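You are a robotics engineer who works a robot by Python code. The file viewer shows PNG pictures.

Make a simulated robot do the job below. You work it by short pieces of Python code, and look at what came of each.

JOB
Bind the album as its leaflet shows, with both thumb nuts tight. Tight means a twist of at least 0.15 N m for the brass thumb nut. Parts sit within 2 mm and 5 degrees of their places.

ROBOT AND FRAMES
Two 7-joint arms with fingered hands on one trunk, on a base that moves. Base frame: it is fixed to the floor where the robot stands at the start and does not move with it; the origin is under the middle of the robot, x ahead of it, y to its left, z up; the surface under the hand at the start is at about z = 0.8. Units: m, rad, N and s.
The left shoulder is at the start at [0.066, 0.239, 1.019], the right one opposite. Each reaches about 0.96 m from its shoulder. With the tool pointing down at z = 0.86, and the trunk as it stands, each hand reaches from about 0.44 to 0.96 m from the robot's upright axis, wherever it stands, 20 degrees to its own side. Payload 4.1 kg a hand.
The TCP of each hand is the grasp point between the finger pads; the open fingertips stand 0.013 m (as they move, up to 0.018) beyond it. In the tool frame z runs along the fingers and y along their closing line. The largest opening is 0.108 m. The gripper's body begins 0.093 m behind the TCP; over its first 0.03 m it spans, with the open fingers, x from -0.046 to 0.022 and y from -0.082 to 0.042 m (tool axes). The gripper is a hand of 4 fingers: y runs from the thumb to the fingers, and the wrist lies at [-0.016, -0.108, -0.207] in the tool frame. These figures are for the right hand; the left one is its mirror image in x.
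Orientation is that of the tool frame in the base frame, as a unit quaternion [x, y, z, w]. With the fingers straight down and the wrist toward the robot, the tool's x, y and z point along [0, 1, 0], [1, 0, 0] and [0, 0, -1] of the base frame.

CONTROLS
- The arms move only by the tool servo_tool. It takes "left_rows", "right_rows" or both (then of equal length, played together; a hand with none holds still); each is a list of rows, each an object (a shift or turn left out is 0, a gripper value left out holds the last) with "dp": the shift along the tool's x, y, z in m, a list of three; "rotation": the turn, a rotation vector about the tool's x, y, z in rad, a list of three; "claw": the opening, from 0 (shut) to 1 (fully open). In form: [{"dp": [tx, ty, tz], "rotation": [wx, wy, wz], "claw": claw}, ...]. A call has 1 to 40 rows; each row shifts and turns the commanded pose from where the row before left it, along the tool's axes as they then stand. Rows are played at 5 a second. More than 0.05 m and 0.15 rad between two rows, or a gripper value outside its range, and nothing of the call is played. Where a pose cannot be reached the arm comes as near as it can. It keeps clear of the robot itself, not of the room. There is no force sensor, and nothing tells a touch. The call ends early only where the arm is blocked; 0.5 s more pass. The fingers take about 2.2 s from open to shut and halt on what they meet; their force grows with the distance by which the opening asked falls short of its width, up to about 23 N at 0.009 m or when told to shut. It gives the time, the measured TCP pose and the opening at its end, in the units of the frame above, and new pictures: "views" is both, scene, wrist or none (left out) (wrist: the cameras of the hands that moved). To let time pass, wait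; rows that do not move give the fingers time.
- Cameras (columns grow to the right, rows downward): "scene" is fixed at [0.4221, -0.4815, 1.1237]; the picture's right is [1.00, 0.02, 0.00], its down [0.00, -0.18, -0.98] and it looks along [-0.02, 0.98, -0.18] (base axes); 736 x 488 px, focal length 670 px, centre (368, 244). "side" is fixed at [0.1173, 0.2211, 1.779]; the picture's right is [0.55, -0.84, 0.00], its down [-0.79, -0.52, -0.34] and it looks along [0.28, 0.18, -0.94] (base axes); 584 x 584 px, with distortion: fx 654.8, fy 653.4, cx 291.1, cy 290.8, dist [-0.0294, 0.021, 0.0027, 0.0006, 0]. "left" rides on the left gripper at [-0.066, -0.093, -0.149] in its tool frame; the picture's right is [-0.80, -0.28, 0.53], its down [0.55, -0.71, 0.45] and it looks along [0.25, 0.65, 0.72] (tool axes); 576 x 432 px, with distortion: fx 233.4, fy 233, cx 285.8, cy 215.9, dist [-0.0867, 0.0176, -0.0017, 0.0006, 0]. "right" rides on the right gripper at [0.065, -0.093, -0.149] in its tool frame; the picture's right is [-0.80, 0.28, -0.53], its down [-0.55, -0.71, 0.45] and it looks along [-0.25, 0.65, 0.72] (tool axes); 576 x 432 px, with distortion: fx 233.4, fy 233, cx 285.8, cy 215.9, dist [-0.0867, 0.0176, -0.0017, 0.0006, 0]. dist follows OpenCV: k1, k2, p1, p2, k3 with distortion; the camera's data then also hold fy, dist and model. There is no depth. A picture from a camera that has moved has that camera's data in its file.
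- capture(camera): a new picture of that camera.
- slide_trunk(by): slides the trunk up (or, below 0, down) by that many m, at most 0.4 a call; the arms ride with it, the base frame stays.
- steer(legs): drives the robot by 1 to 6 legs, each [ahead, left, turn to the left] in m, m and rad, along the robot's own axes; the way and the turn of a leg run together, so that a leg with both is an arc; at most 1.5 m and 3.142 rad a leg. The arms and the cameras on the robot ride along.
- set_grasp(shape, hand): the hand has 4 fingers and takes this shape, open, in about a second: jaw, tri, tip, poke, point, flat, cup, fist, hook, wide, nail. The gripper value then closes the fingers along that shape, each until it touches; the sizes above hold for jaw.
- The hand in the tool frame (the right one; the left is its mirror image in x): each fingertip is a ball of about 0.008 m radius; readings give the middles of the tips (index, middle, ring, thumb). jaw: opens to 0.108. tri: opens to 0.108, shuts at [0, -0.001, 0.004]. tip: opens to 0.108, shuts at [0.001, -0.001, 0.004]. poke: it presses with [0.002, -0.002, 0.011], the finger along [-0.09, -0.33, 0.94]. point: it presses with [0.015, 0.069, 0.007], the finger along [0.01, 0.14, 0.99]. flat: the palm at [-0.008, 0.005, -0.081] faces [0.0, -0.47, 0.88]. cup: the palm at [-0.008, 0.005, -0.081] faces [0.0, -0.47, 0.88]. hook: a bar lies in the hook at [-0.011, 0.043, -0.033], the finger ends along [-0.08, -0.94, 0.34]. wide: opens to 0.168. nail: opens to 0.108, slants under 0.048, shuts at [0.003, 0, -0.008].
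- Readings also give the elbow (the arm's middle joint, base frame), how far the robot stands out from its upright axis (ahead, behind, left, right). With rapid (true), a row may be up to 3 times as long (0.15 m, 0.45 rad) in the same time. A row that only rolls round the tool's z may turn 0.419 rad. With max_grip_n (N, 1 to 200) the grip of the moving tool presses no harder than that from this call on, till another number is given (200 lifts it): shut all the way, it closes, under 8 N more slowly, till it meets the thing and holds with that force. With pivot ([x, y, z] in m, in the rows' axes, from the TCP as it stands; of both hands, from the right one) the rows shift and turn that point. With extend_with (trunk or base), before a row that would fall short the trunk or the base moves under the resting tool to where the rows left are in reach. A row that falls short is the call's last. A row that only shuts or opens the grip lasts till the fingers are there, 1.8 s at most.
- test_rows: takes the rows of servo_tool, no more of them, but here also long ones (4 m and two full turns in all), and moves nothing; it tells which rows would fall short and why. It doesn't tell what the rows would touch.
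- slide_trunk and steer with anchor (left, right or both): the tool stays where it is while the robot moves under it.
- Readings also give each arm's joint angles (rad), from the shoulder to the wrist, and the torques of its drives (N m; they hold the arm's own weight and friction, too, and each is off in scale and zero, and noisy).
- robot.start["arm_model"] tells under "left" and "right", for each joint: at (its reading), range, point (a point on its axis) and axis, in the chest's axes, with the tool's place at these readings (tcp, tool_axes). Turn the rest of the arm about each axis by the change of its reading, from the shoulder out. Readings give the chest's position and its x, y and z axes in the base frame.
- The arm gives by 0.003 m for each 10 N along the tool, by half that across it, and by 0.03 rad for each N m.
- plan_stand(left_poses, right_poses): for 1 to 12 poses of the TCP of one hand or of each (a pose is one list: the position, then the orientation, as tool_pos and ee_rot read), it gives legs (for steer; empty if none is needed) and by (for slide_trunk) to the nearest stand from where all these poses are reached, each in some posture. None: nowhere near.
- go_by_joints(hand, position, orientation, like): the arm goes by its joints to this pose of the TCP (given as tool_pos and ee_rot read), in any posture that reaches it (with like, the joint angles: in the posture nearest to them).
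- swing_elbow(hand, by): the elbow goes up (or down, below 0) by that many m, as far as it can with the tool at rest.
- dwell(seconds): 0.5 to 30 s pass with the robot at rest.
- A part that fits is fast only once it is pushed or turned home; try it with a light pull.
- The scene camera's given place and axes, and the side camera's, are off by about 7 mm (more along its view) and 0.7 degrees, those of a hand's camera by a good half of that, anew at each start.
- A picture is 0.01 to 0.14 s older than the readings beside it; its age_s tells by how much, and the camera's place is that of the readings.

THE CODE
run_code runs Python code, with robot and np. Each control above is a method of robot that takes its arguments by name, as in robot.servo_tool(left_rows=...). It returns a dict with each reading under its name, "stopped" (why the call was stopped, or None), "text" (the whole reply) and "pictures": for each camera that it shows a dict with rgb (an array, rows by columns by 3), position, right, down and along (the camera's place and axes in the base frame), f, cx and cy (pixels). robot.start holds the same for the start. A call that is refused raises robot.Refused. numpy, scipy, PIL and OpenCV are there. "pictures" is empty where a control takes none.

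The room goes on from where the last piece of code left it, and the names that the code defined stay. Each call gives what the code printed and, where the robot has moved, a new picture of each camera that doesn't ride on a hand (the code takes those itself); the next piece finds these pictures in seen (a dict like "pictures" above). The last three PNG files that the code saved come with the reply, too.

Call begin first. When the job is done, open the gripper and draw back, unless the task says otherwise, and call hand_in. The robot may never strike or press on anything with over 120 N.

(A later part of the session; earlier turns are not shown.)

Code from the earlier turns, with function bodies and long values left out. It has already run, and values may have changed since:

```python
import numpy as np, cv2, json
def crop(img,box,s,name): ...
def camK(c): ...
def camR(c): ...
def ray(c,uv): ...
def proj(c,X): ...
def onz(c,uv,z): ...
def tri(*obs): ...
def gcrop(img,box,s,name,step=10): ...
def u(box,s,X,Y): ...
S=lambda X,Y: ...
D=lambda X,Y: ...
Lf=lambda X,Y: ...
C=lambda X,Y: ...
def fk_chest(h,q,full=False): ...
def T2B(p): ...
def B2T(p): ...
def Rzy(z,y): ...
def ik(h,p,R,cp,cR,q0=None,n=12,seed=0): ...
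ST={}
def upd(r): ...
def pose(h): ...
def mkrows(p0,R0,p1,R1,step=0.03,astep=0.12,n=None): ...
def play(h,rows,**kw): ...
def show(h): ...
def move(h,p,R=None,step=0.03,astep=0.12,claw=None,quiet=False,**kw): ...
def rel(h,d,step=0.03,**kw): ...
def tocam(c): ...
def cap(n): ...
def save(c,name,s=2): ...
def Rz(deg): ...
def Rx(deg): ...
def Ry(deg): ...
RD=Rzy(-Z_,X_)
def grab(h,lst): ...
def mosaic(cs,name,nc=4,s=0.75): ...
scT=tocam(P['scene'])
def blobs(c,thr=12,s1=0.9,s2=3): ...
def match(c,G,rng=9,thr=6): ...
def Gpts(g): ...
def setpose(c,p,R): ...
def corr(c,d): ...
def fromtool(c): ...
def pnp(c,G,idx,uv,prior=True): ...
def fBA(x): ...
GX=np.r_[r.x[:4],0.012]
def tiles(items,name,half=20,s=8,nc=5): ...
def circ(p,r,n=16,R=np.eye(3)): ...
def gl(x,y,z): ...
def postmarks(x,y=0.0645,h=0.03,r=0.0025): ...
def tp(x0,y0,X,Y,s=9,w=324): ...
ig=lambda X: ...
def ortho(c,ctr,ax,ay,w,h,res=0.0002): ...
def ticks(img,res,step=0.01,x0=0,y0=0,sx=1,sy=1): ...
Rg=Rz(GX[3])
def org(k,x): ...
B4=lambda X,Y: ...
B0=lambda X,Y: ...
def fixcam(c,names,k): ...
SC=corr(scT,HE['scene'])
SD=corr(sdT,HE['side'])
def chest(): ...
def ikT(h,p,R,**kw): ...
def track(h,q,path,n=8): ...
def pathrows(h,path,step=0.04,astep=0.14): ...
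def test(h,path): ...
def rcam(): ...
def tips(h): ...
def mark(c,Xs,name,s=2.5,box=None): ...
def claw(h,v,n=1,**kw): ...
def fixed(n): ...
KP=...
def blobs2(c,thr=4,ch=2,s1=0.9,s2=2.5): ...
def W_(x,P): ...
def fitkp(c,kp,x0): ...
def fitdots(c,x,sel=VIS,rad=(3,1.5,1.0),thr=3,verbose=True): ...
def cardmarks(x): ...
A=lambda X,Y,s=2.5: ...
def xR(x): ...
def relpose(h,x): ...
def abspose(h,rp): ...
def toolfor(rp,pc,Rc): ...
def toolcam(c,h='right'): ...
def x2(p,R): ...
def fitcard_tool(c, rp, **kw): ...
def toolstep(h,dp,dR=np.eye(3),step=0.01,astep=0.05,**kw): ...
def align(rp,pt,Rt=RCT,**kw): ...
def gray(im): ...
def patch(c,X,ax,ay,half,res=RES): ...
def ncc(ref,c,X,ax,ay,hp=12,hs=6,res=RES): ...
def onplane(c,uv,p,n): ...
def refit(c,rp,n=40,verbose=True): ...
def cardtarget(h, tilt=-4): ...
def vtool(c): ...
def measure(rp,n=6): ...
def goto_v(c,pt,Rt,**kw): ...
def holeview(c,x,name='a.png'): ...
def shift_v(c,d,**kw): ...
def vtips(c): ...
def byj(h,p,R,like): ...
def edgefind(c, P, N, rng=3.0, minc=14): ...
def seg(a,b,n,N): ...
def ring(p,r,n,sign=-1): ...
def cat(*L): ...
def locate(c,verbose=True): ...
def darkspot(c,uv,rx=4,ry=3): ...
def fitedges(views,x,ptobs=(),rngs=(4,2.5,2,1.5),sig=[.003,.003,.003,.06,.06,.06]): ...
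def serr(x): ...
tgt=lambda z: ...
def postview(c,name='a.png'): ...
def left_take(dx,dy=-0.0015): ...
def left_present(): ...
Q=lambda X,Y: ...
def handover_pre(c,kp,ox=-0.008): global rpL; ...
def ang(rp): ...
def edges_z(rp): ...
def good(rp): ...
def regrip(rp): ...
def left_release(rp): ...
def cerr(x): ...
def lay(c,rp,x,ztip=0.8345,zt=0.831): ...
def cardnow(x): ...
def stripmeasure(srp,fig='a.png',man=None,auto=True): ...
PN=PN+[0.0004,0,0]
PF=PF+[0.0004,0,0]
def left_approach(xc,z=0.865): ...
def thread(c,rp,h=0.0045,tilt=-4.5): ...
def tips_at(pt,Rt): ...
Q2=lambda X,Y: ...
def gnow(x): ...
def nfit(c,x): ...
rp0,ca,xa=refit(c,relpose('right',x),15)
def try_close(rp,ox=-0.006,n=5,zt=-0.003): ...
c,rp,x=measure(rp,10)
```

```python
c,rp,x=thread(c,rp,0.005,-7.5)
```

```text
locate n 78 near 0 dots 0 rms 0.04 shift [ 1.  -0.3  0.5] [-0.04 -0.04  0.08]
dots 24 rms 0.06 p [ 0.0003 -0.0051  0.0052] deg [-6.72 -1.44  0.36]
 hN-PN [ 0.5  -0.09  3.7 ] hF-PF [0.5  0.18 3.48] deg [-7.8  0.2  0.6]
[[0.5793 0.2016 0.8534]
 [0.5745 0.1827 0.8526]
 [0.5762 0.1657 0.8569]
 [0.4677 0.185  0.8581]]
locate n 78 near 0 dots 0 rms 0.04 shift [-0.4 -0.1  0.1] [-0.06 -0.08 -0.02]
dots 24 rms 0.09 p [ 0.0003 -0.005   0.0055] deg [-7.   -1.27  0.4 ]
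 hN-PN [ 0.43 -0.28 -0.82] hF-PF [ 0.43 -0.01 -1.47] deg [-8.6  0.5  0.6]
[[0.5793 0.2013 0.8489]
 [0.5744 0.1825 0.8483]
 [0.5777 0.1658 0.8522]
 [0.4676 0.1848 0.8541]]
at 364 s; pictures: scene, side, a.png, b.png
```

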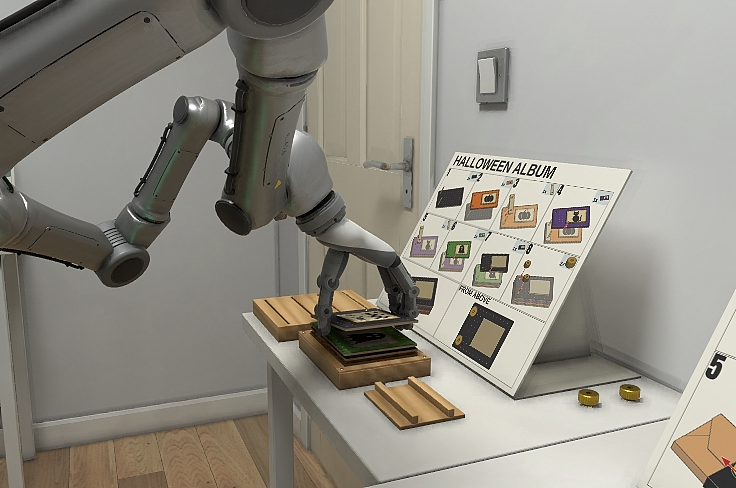

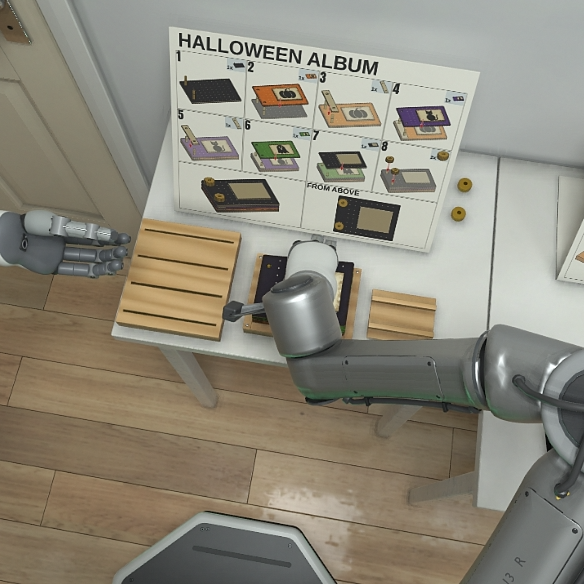

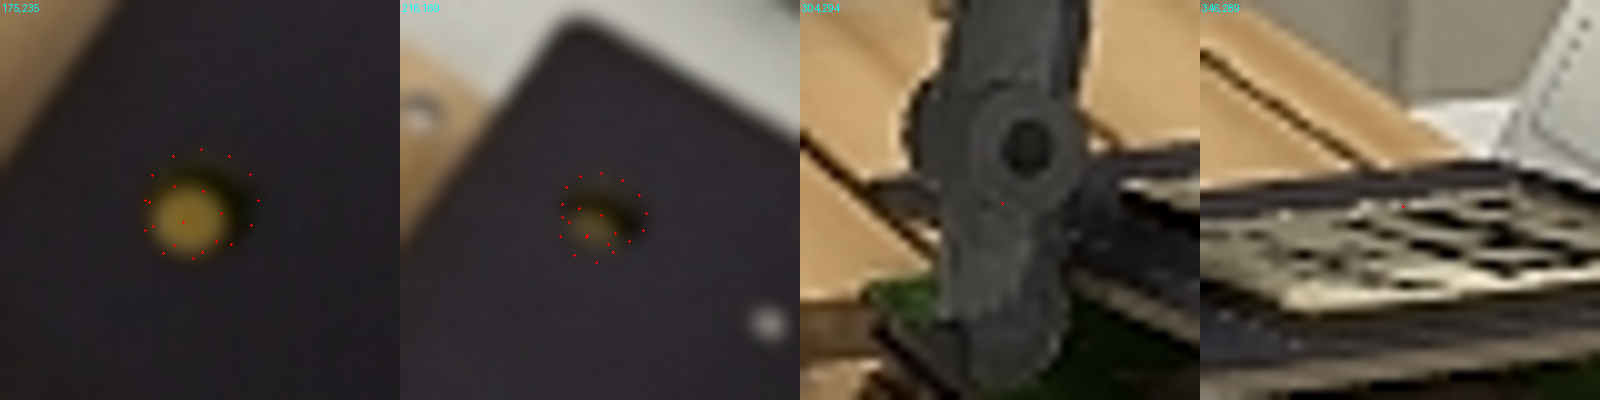

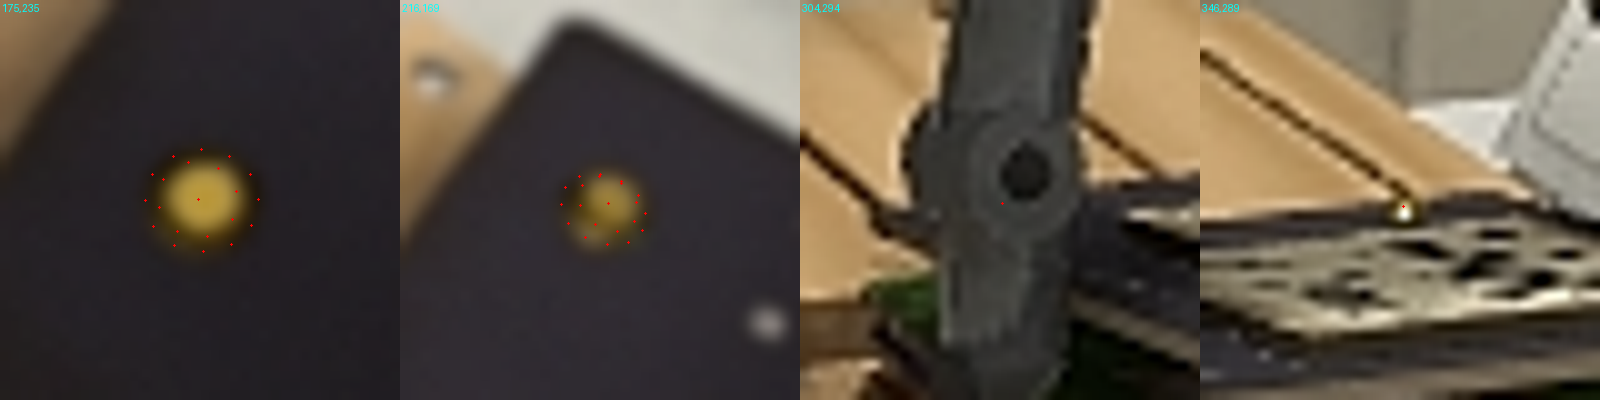

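```python
for h,t in[(-0.004,-9.7),(-0.007,-11.7)]:
    pt,Rt=toolfor(rp,*cardtarget(h,t));pt=pt+[0.0003,-0.0002,0];print('tips',tips_at(pt,Rt)[:,2])
    goto_v(c,pt,Rt,step=0.0015,astep=0.015)
    c,rp,x=measure(rp,12);print(vtips(c)[:,2])
holeview(c,x,'b.png')
```

```text
tips [0.8476 0.8474 0.8516 0.852 ]
locate n 79 near 1 dots 0 rms 0.04 shift [-0.   1.3  0.7] [-0.17 -0.13  0.01]
dots 24 rms 0.1 p [ 0.0003 -0.0049  0.0057] deg [-9.14 -1.77  0.32]
 hN-PN [-0.02  0.07 -6.12] hF-PF [-0.02 -0.04 -5.62] deg [-11.8  -0.5   0.2]
[0.8477 0.8485 0.853  0.8522]
tips [0.8461 0.847  0.8514 0.8514]
locate n 78 near 0 dots 0 rms 0.04 shift [ 0.3 -0.6  1. ] [0.01 0.05 0.14]
dots 24 rms 0.09 p [ 0.0005 -0.0048  0.0056] deg [-8.35 -2.09  0.49]
 hN-PN [ 0.65 -0.55 -6.3 ] hF-PF [ 0.65 -0.37 -5.51] deg [-10.9  -0.8   0.4]
[0.8475 0.8477 0.851  0.8514]
at 366 s; pictures: scene, side, b.png
```

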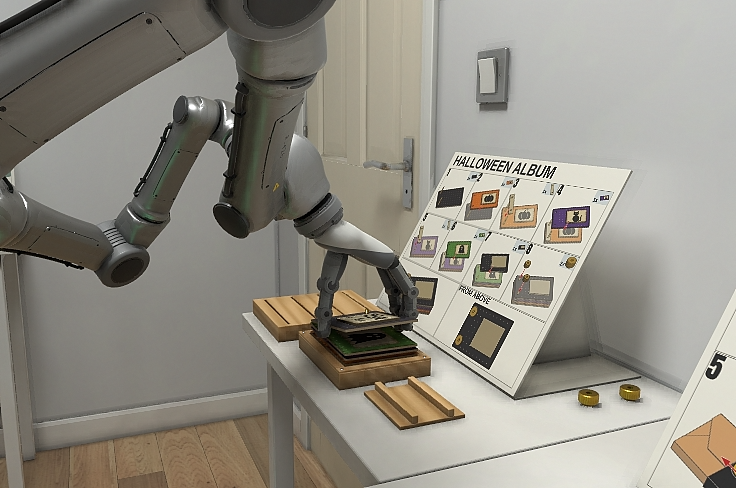

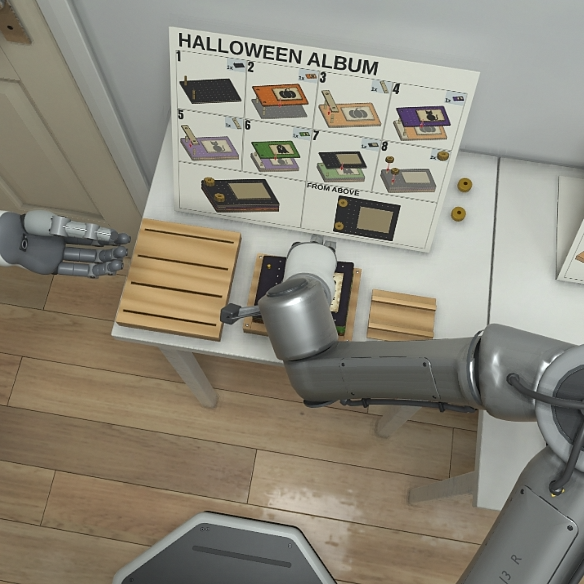

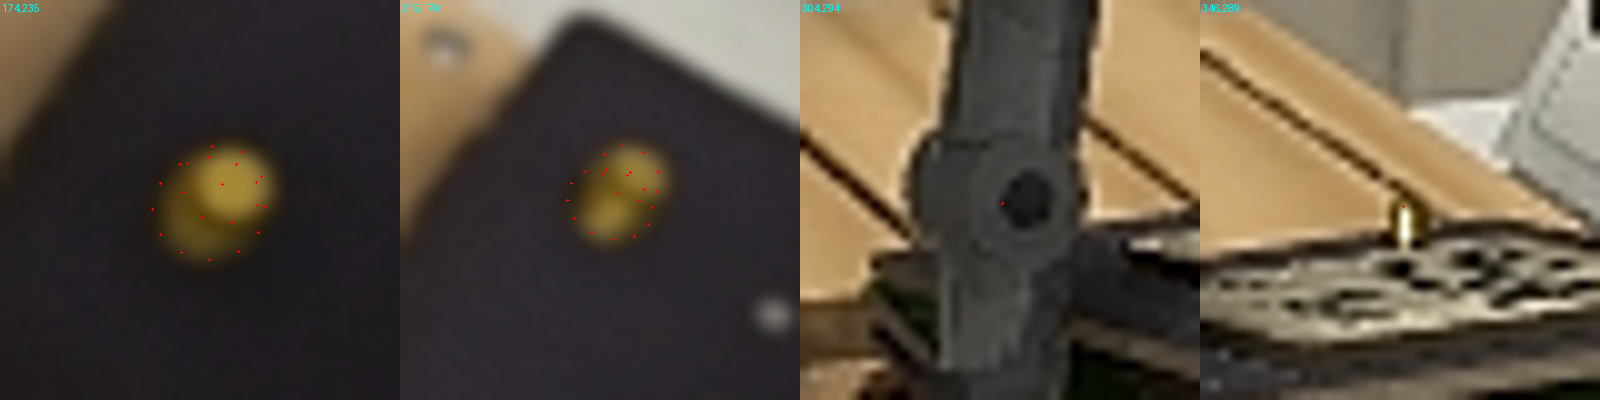

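```python
play('right',[{'claw':1.0,'dp':[0,0.0012,0]}]+[{'claw':1.0}]*5)
xflat=x2(GX[:3]+[0,0,0.0185],Rg)
c,x=gnow(xflat.copy())
mark(fixed('scene'),[PN,PF],'c.png',7,(285,270,440,400));mark(c,cardmarks(x),'b.png',3,(40,120,340,400))
```

```text
n 24 hN [  0.   -0.4 -10.1] hF [  0.   -1.1 -10.3] deg [ 0.1  0.1 -0.3] thumb [0.463  0.1848 0.8513]
at 368 s; pictures: scene, side, c.png, b.png
```

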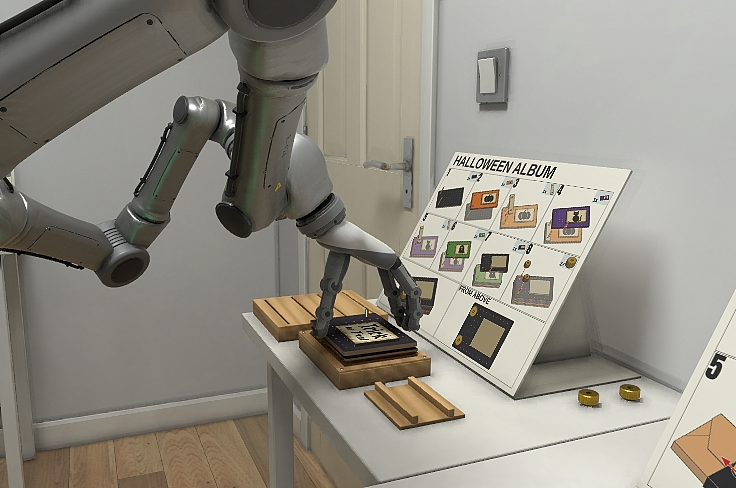

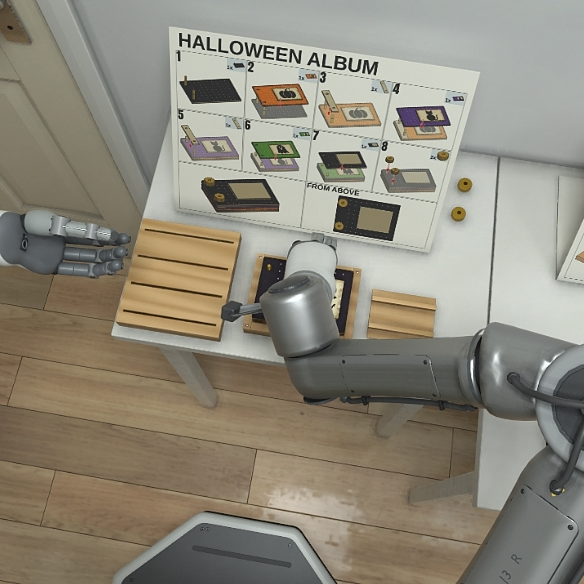

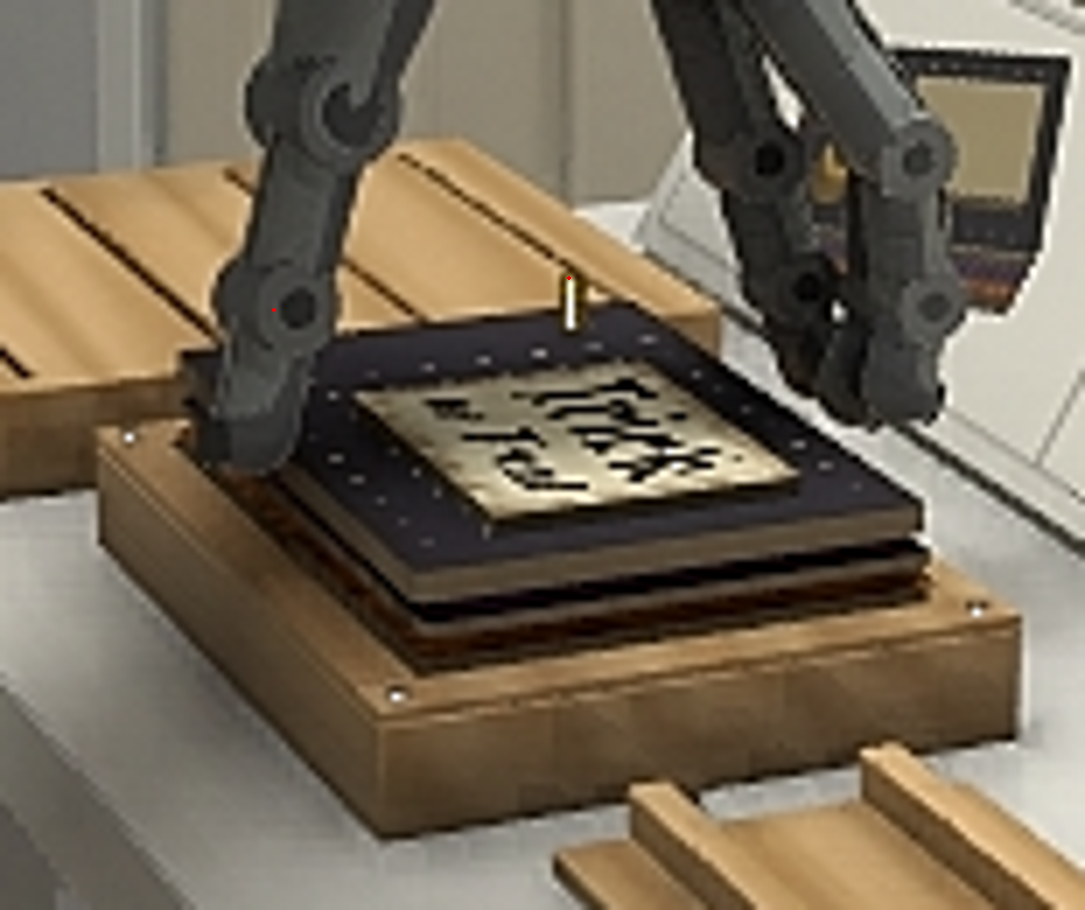

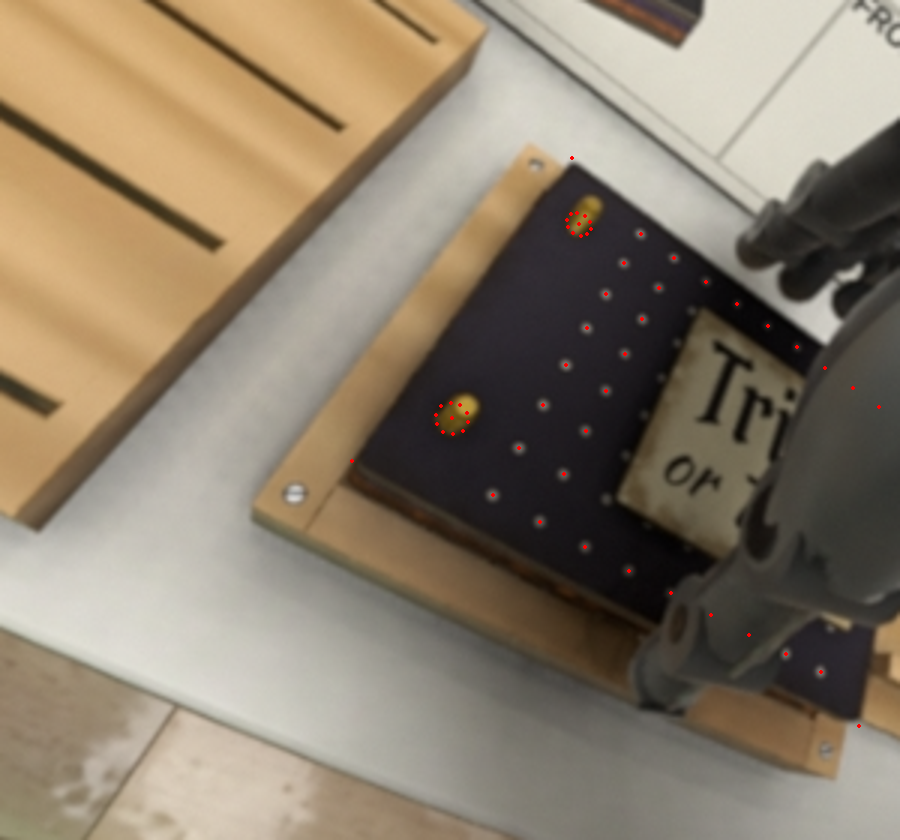

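```python
shift_v(c,[-0.001,0,0.01],step=0.005);rel('right',[0,0,0.04],step=0.012)
move('right',[0.52,0.15,0.92],RD)
c,x=cardnow(xflat.copy());xb=x.copy();postview(c);cP2=c
upd(robot.set_grasp(shape='tri',hand='right'))
move('right',[0.58,-0.03,0.95],RD,claw=0.33)
move('right',[0.70,-0.085,0.90],RD);show('right');cN1=locate(rcam())
move('right',[0.70,-0.075,0.88],Rz(40)@RD);cN2=locate(rcam())
mosaic([cN1,cN2],'b.png',2,1.5)
n1=tri((SC,(588,393)),(SD,(458.5,212.5)))[0];n2=tri((SC,(629,388)),(SD,(464.5,184)))[0];print(n1,n2)
s=fixed('scene');d=fixed('side')
tiles([(k,proj(k,n)[0],proj(k,[n])) for n in(n1,n2) for k in(cN1,cN2,scT if False else SC,SD)],'c.png',half=22,s=9,nc=4)
```

```text
right at [0.5199 0.1511 0.9178] err mm [-0.1  1.1 -2.2] deg [-0.07 -0.32 -0.01]
card offset mm [-0.5 -0.3 18.4] yaw -0.7 thumb [0.4587 0.1436 0.9155]
right at [ 0.5825 -0.0289  0.9509] err mm [2.5 1.1 0.9] deg [ 0.16 -0.03  0.08]
right at [ 0.6968 -0.0851  0.8992] err mm [-3.2 -0.1 -0.8] deg [-0.06  0.1   0.18]
right p [ 0.6968 -0.0851  0.8992] y [ 1.     0.003 -0.002] z [-0.002 -0.001 -1.   ] open 0.034 q [1.943, 1.154, -2.115, 1.63, 1.473, -0.651, 0.979]
locate: too few
right at [ 0.703  -0.0762  0.879 ] err mm [ 3.  -1.2 -1. ] deg [-0.05 -0.25 -0.24]
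locate n 10 near 0 dots 0 rms 0.17 shift [ 1.  -0.7  1.4] [ 0.   -0.22  0.07]
[ 0.7136 -0.0338  0.8128] [ 0.7686 -0.0396  0.8125]
at 378 s; pictures: scene, side, a.png, b.png, c.png
```

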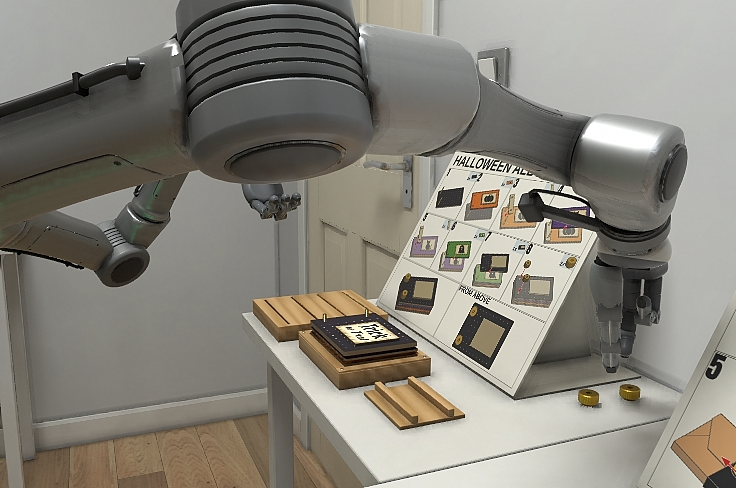

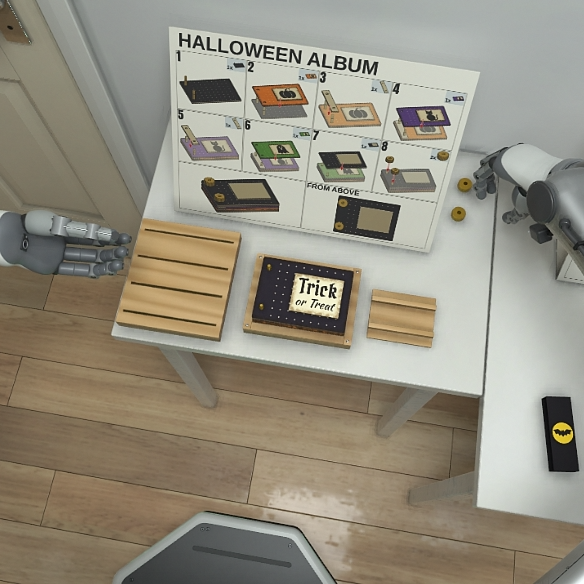

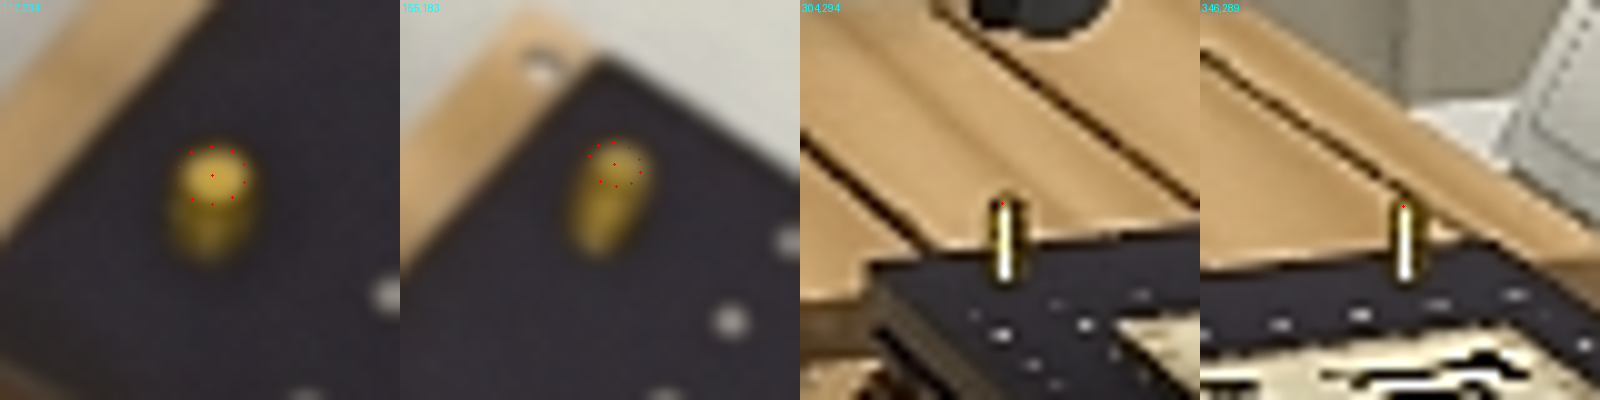

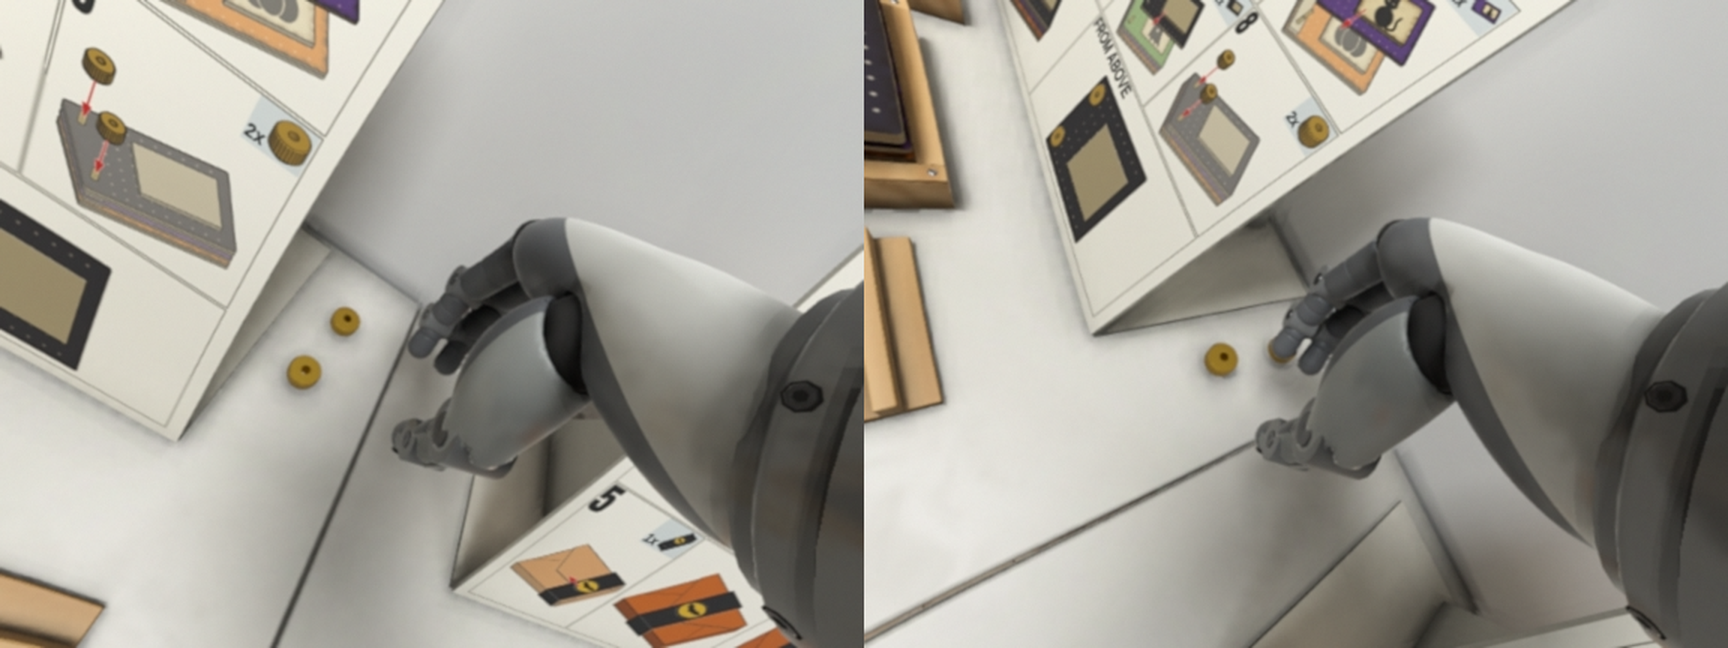

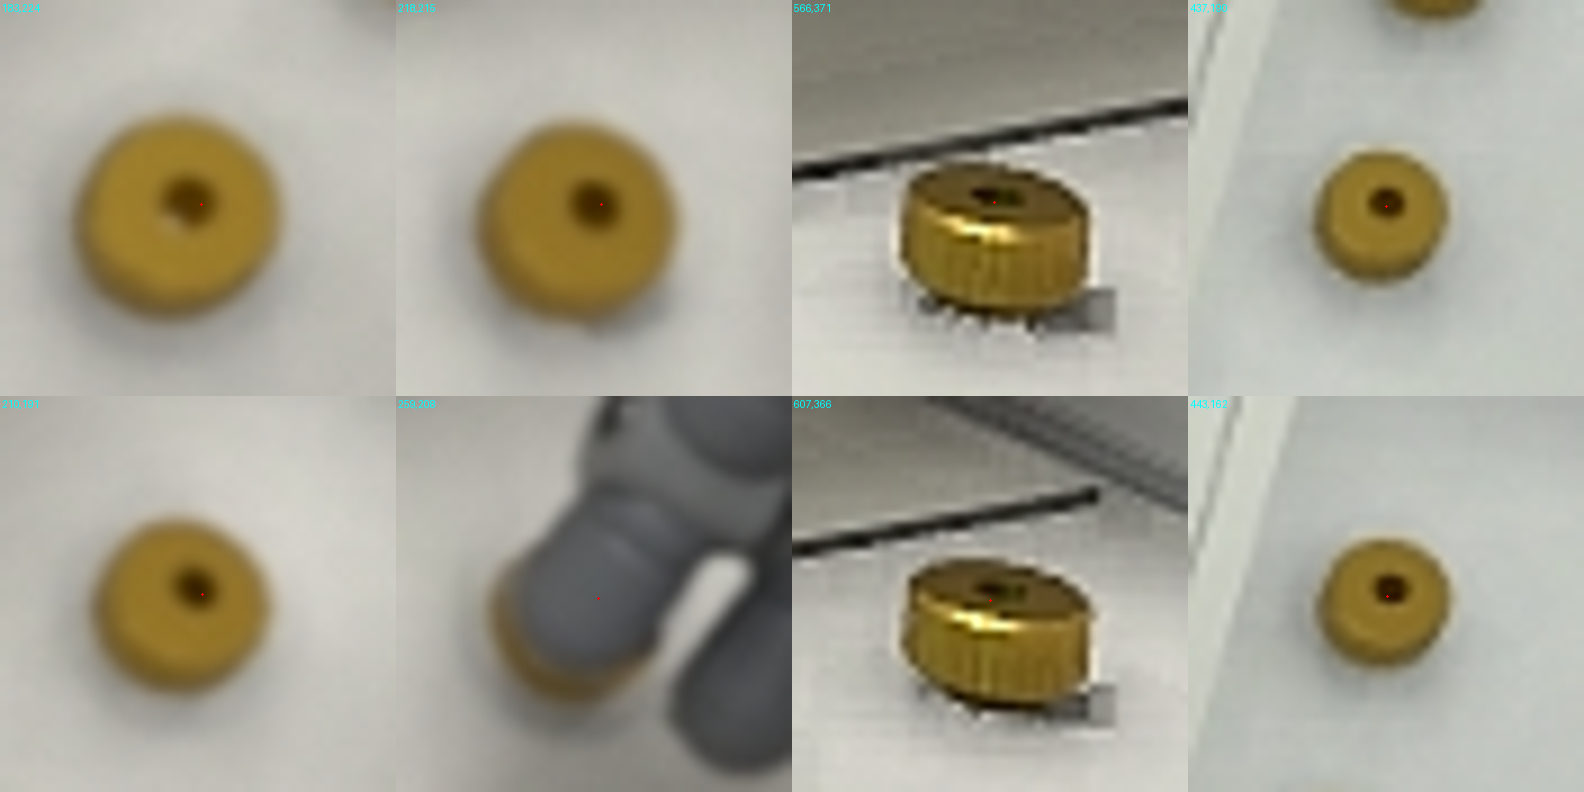

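```python
def torg(k,n,half=22):
    ctr=proj(k,n)[0];return int(round(ctr[0]))-half,int(round(ctr[1]))-half
tq=lambda k,n,X,Y:(torg(k,n)[0]+(X%396)/9-.5,torg(k,n)[1]+(Y%396)/9-.5)
N1,e=tri((cN1,tq(cN1,n1,187,204)),(cN2,tq(cN2,n1,593,206)),(SC,tq(SC,n1,996,197)),(SD,tq(SD,n1,1386,202)));print(N1,e)
N2,e=tri((cN1,tq(cN1,n2,194,589)),(SC,tq(SC,n2,1000,592)),(SD,tq(SD,n2,1391,589)));print(N2,e)
print(onz(cN1,tq(cN1,n1,187,204),0.812),onz(cN2,tq(cN2,n1,593,206),0.812),onz(cN1,tq(cN1,n2,194,589),0.812))
print('wall/table back',onz(cN1,(420/1.5,303/1.5),0.7995),onz(cN1,(310/1.5,215/1.5),0.7995),'other leaflet',onz(cN1,(453/1.5,588/1.5),0.7995))
RN=Rz(10)@RD
move('right',[0.70,-0.06,0.89],RN)
move('right',[N1[0],N1[1],0.845],RN,step=0.015)
c=rcam();print(ST['right_fingertips'])
mark(c,np.vstack([circ(N1,0.011),N1,N2,tips('right')]),'a.png',6,(190,170,370,350))
mark(fixed('scene'),np.vstack([circ(N1,0.011),N1,tips('right')]),'b.png',7,(530,320,680,420))
```

```text
[ 0.7133 -0.0333  0.8131] [0.0012, 0.001, 0.0008, 0.0009]
[ 0.7694 -0.0393  0.8131] [0.0014, 0.0008, 0.0007]
[ 0.713  -0.0324  0.812 ] [ 0.7129 -0.0334  0.812 ] [ 0.7689 -0.0384  0.812 ]
wall/table back [ 0.8408 -0.0925  0.7995] [0.8529 0.0398 0.7995] other leaflet [ 0.6284 -0.2     0.7995]
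right at [ 0.6997 -0.061   0.8918] err mm [-0.3 -1.   1.8] deg [-0.05  0.25  0.05]
right at [ 0.7147 -0.0313  0.8434] err mm [ 1.3  2.  -1.6] deg [-0.05  0.25  0.21]
[[0.0105, 0.0257, 0.004], [-0.0099, 0.0262, 0.0045], [-0.0271, -0.0079, -0.0595], [-0.0015, -0.0263, 0.0021]]
at 380 s; pictures: scene, side, a.png, b.png
```

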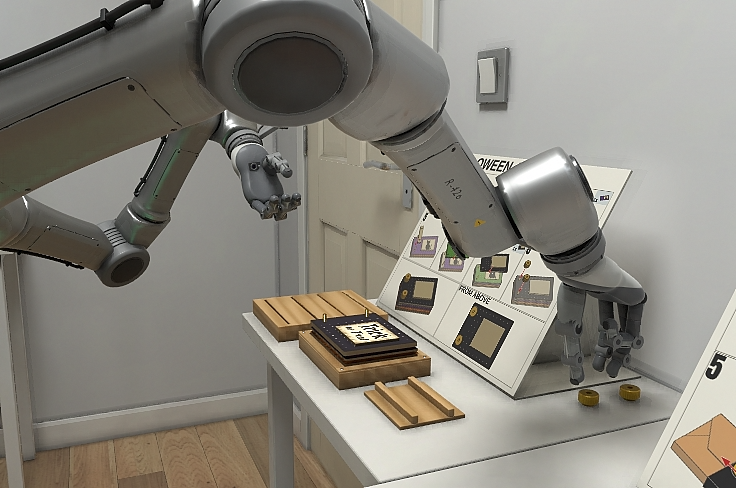

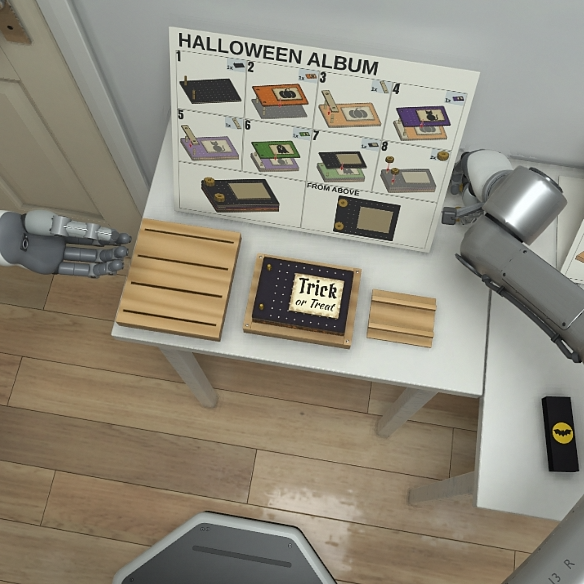

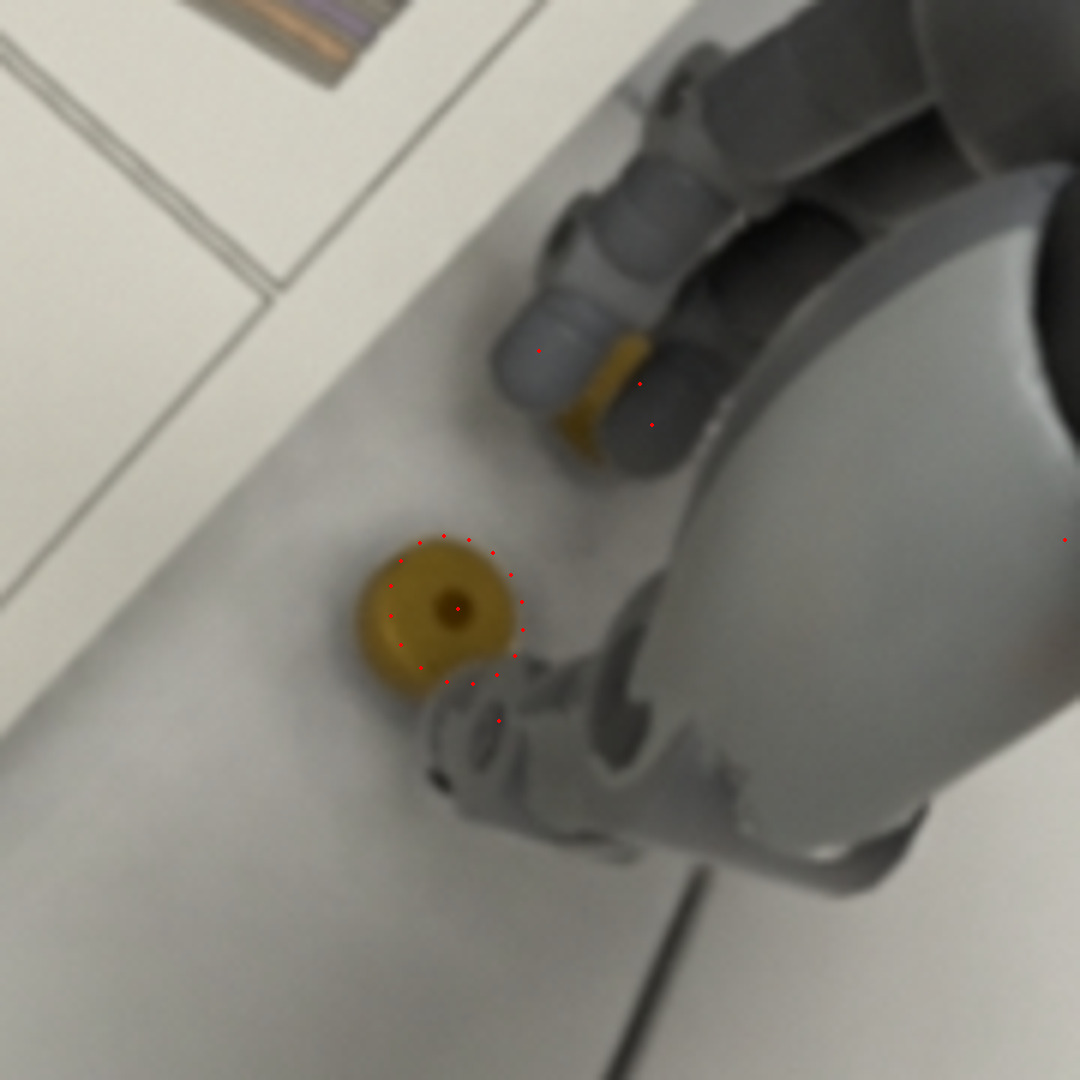

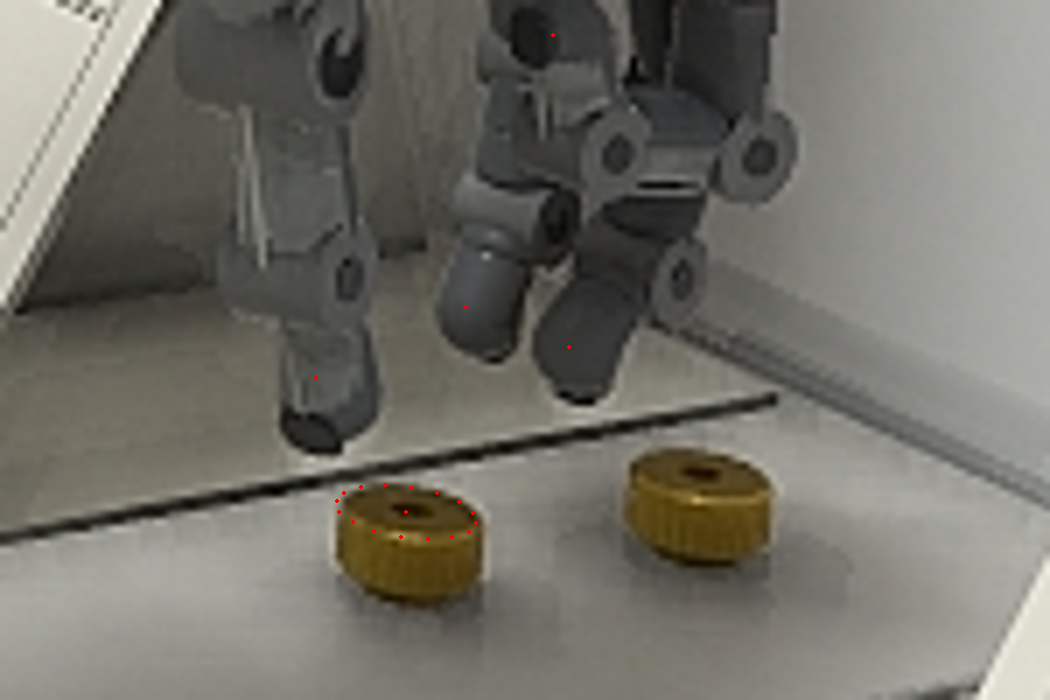

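```python
show('right'); show('left')
c=rcam()
print(c.keys())
from PIL import Image
Image.fromarray(c['rgb']).resize((1152,864),Image.LANCZOS).save('r.png')
```

```text
right p [ 0.7147 -0.0313  0.8434] y [ 0.984  0.177 -0.004] z [-0.004 -0.001 -1.   ] open 0.034 q [1.874, 1.026, -2.152, 1.578, 1.477, -0.489, 0.902]
left p [0.493  0.4324 1.0162] y [ 0.106 -0.05  -0.993] z [ 0.091 -0.994  0.06 ] open 0.0256 q [0.684, 0.862, 0.093, 2.098, 1.871, -1.583, 2.719]
dict_keys(['position', 'right', 'down', 'along', 'f', 'cx', 'cy', 'fy', 'dist', 'model', 'age_s', 'rgb', 'tool', 'hand'])
at 380 s; pictures: r.png
```

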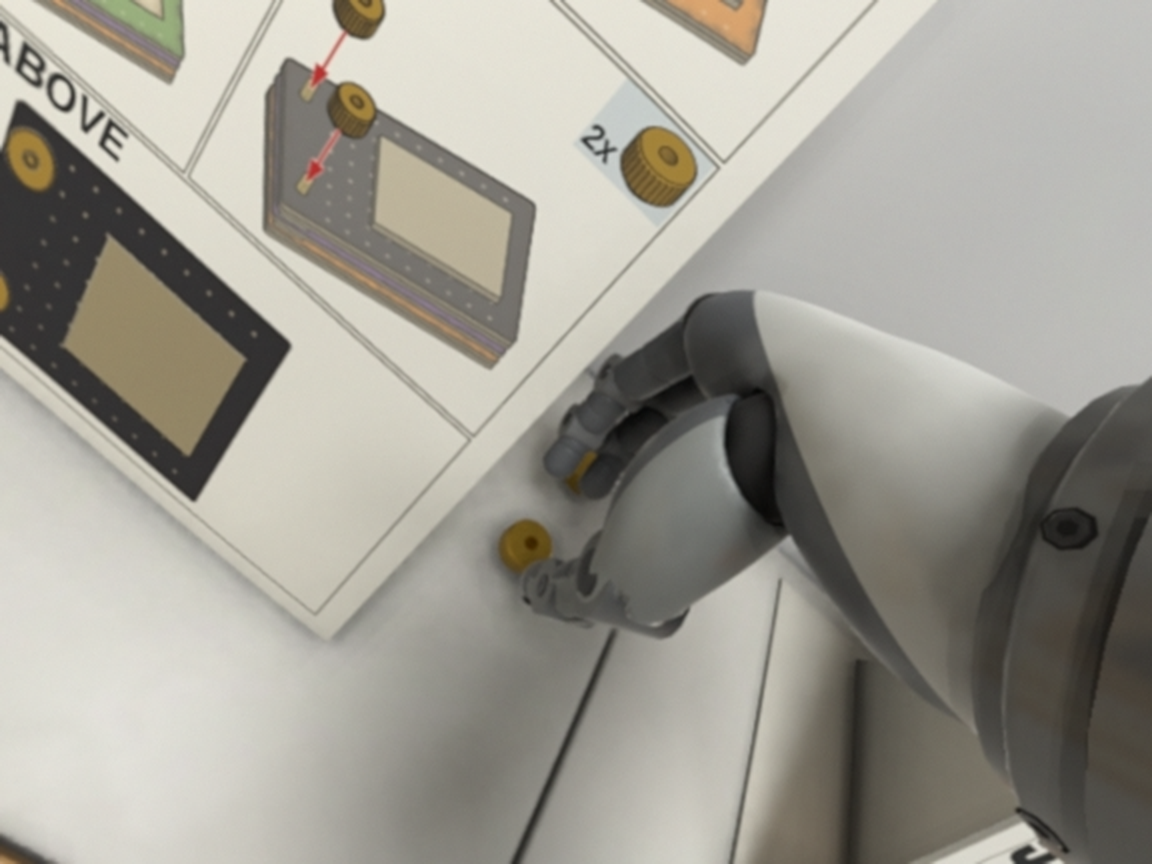

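```python
print(N1,N2)
print(tips('right'))
print(np.array(ST['right_fingertips']))
c=rcam()
mark(c,np.vstack([circ(N1,0.011,24),N1,tips('right')]),'a.png',s=8,box=(230,200,330,320))
s=fixed('scene')
mark(s,np.vstack([circ(N1,0.011,24),N1,circ(N2,0.011,24),tips('right')]),'b.png',s=6,box=(530,290,690,420))
cl=locate(c)
print(vtool(cl)[0],pose('right')[0])
```

```text
[ 0.7133 -0.0333  0.8131] [ 0.7694 -0.0393  0.8131]
[[ 0.7381 -0.0164  0.8393]
 [ 0.7422 -0.0364  0.8388]
 [ 0.7119 -0.0593  0.9029]
 [ 0.689  -0.0374  0.8414]]
[[ 0.0105  0.0257  0.004 ]
 [-0.0099  0.0262  0.0045]
 [-0.0271 -0.0079 -0.0595]
 [-0.0015 -0.0263  0.0021]]
locate: too few
[ 0.7153 -0.0319  0.8431] [ 0.7147 -0.0313  0.8434]
at 380 s; pictures: a.png, b.png
```

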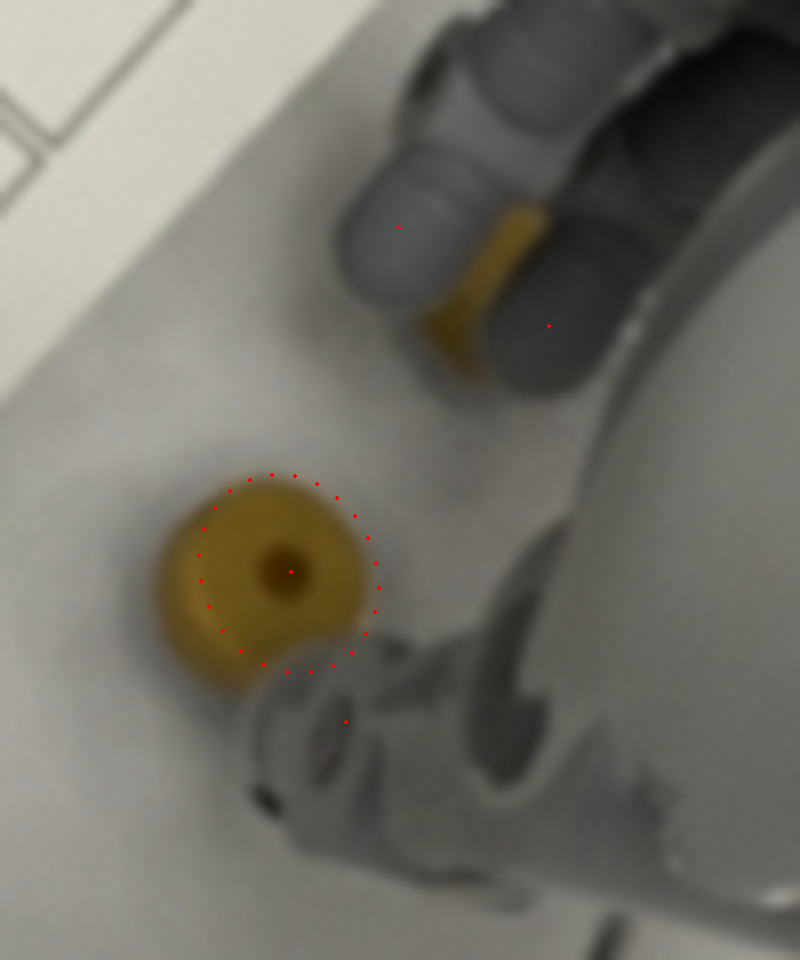

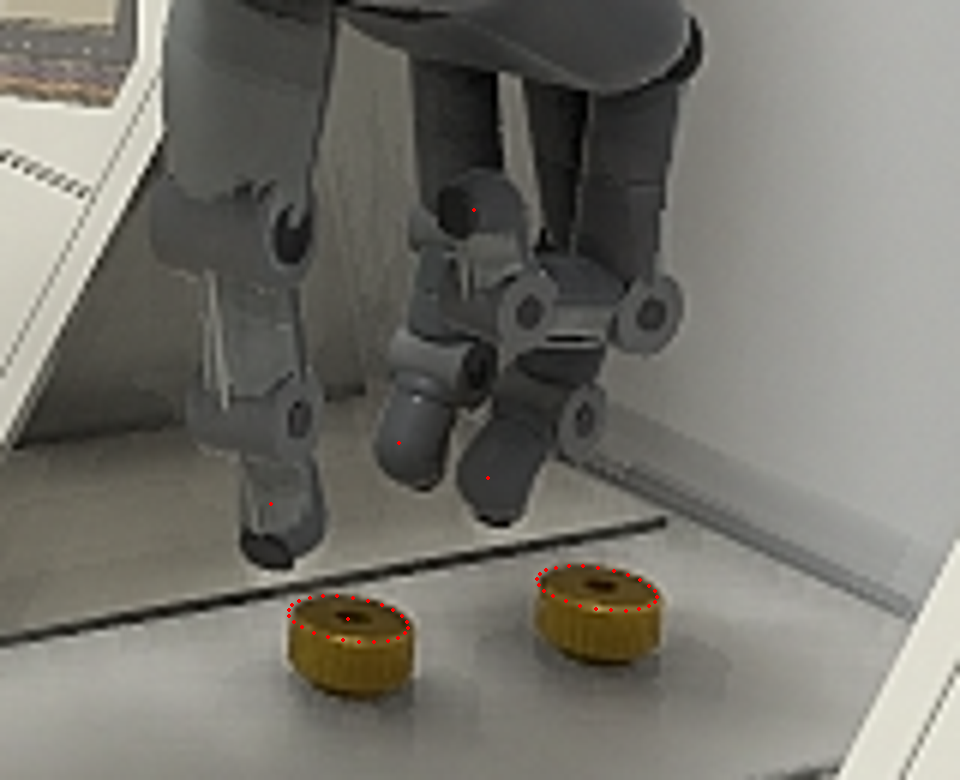

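```python
uv=np.array([230+285/8-0.5,200+573/8-0.5])
n=onz(c,uv,0.8128); print(n)
n=np.array(n).reshape(-1)
p,R=vtool(c)
tgt=np.array([n[0],n[1],0.822])-RN@np.array([0,0.0003,0])
goto_v(c,tgt,RN,step=0.008)
show('right')
c=rcam(); s=fixed('scene')
a=mark(c,np.vstack([circ(n,0.011,24),n,vtips(c)]),None,s=8,box=(230,200,330,300))
b=mark(s,np.vstack([circ(N1,0.011,24),N1,tips('right')]),None,s=8,box=(550,330,650,430))
Image.fromarray(np.hstack([a,b])).save('a.png')
```

```text
[ 0.7129 -0.0328  0.8128]
right p [ 0.7116 -0.0316  0.8225] y [0.984 0.177 0.008] z [ 0.008  0.003 -1.   ] open 0.034 q [1.808, 1.044, -2.11, 1.6, 1.347, -0.483, 0.99]
at 381 s; pictures: scene, side, a.png
```

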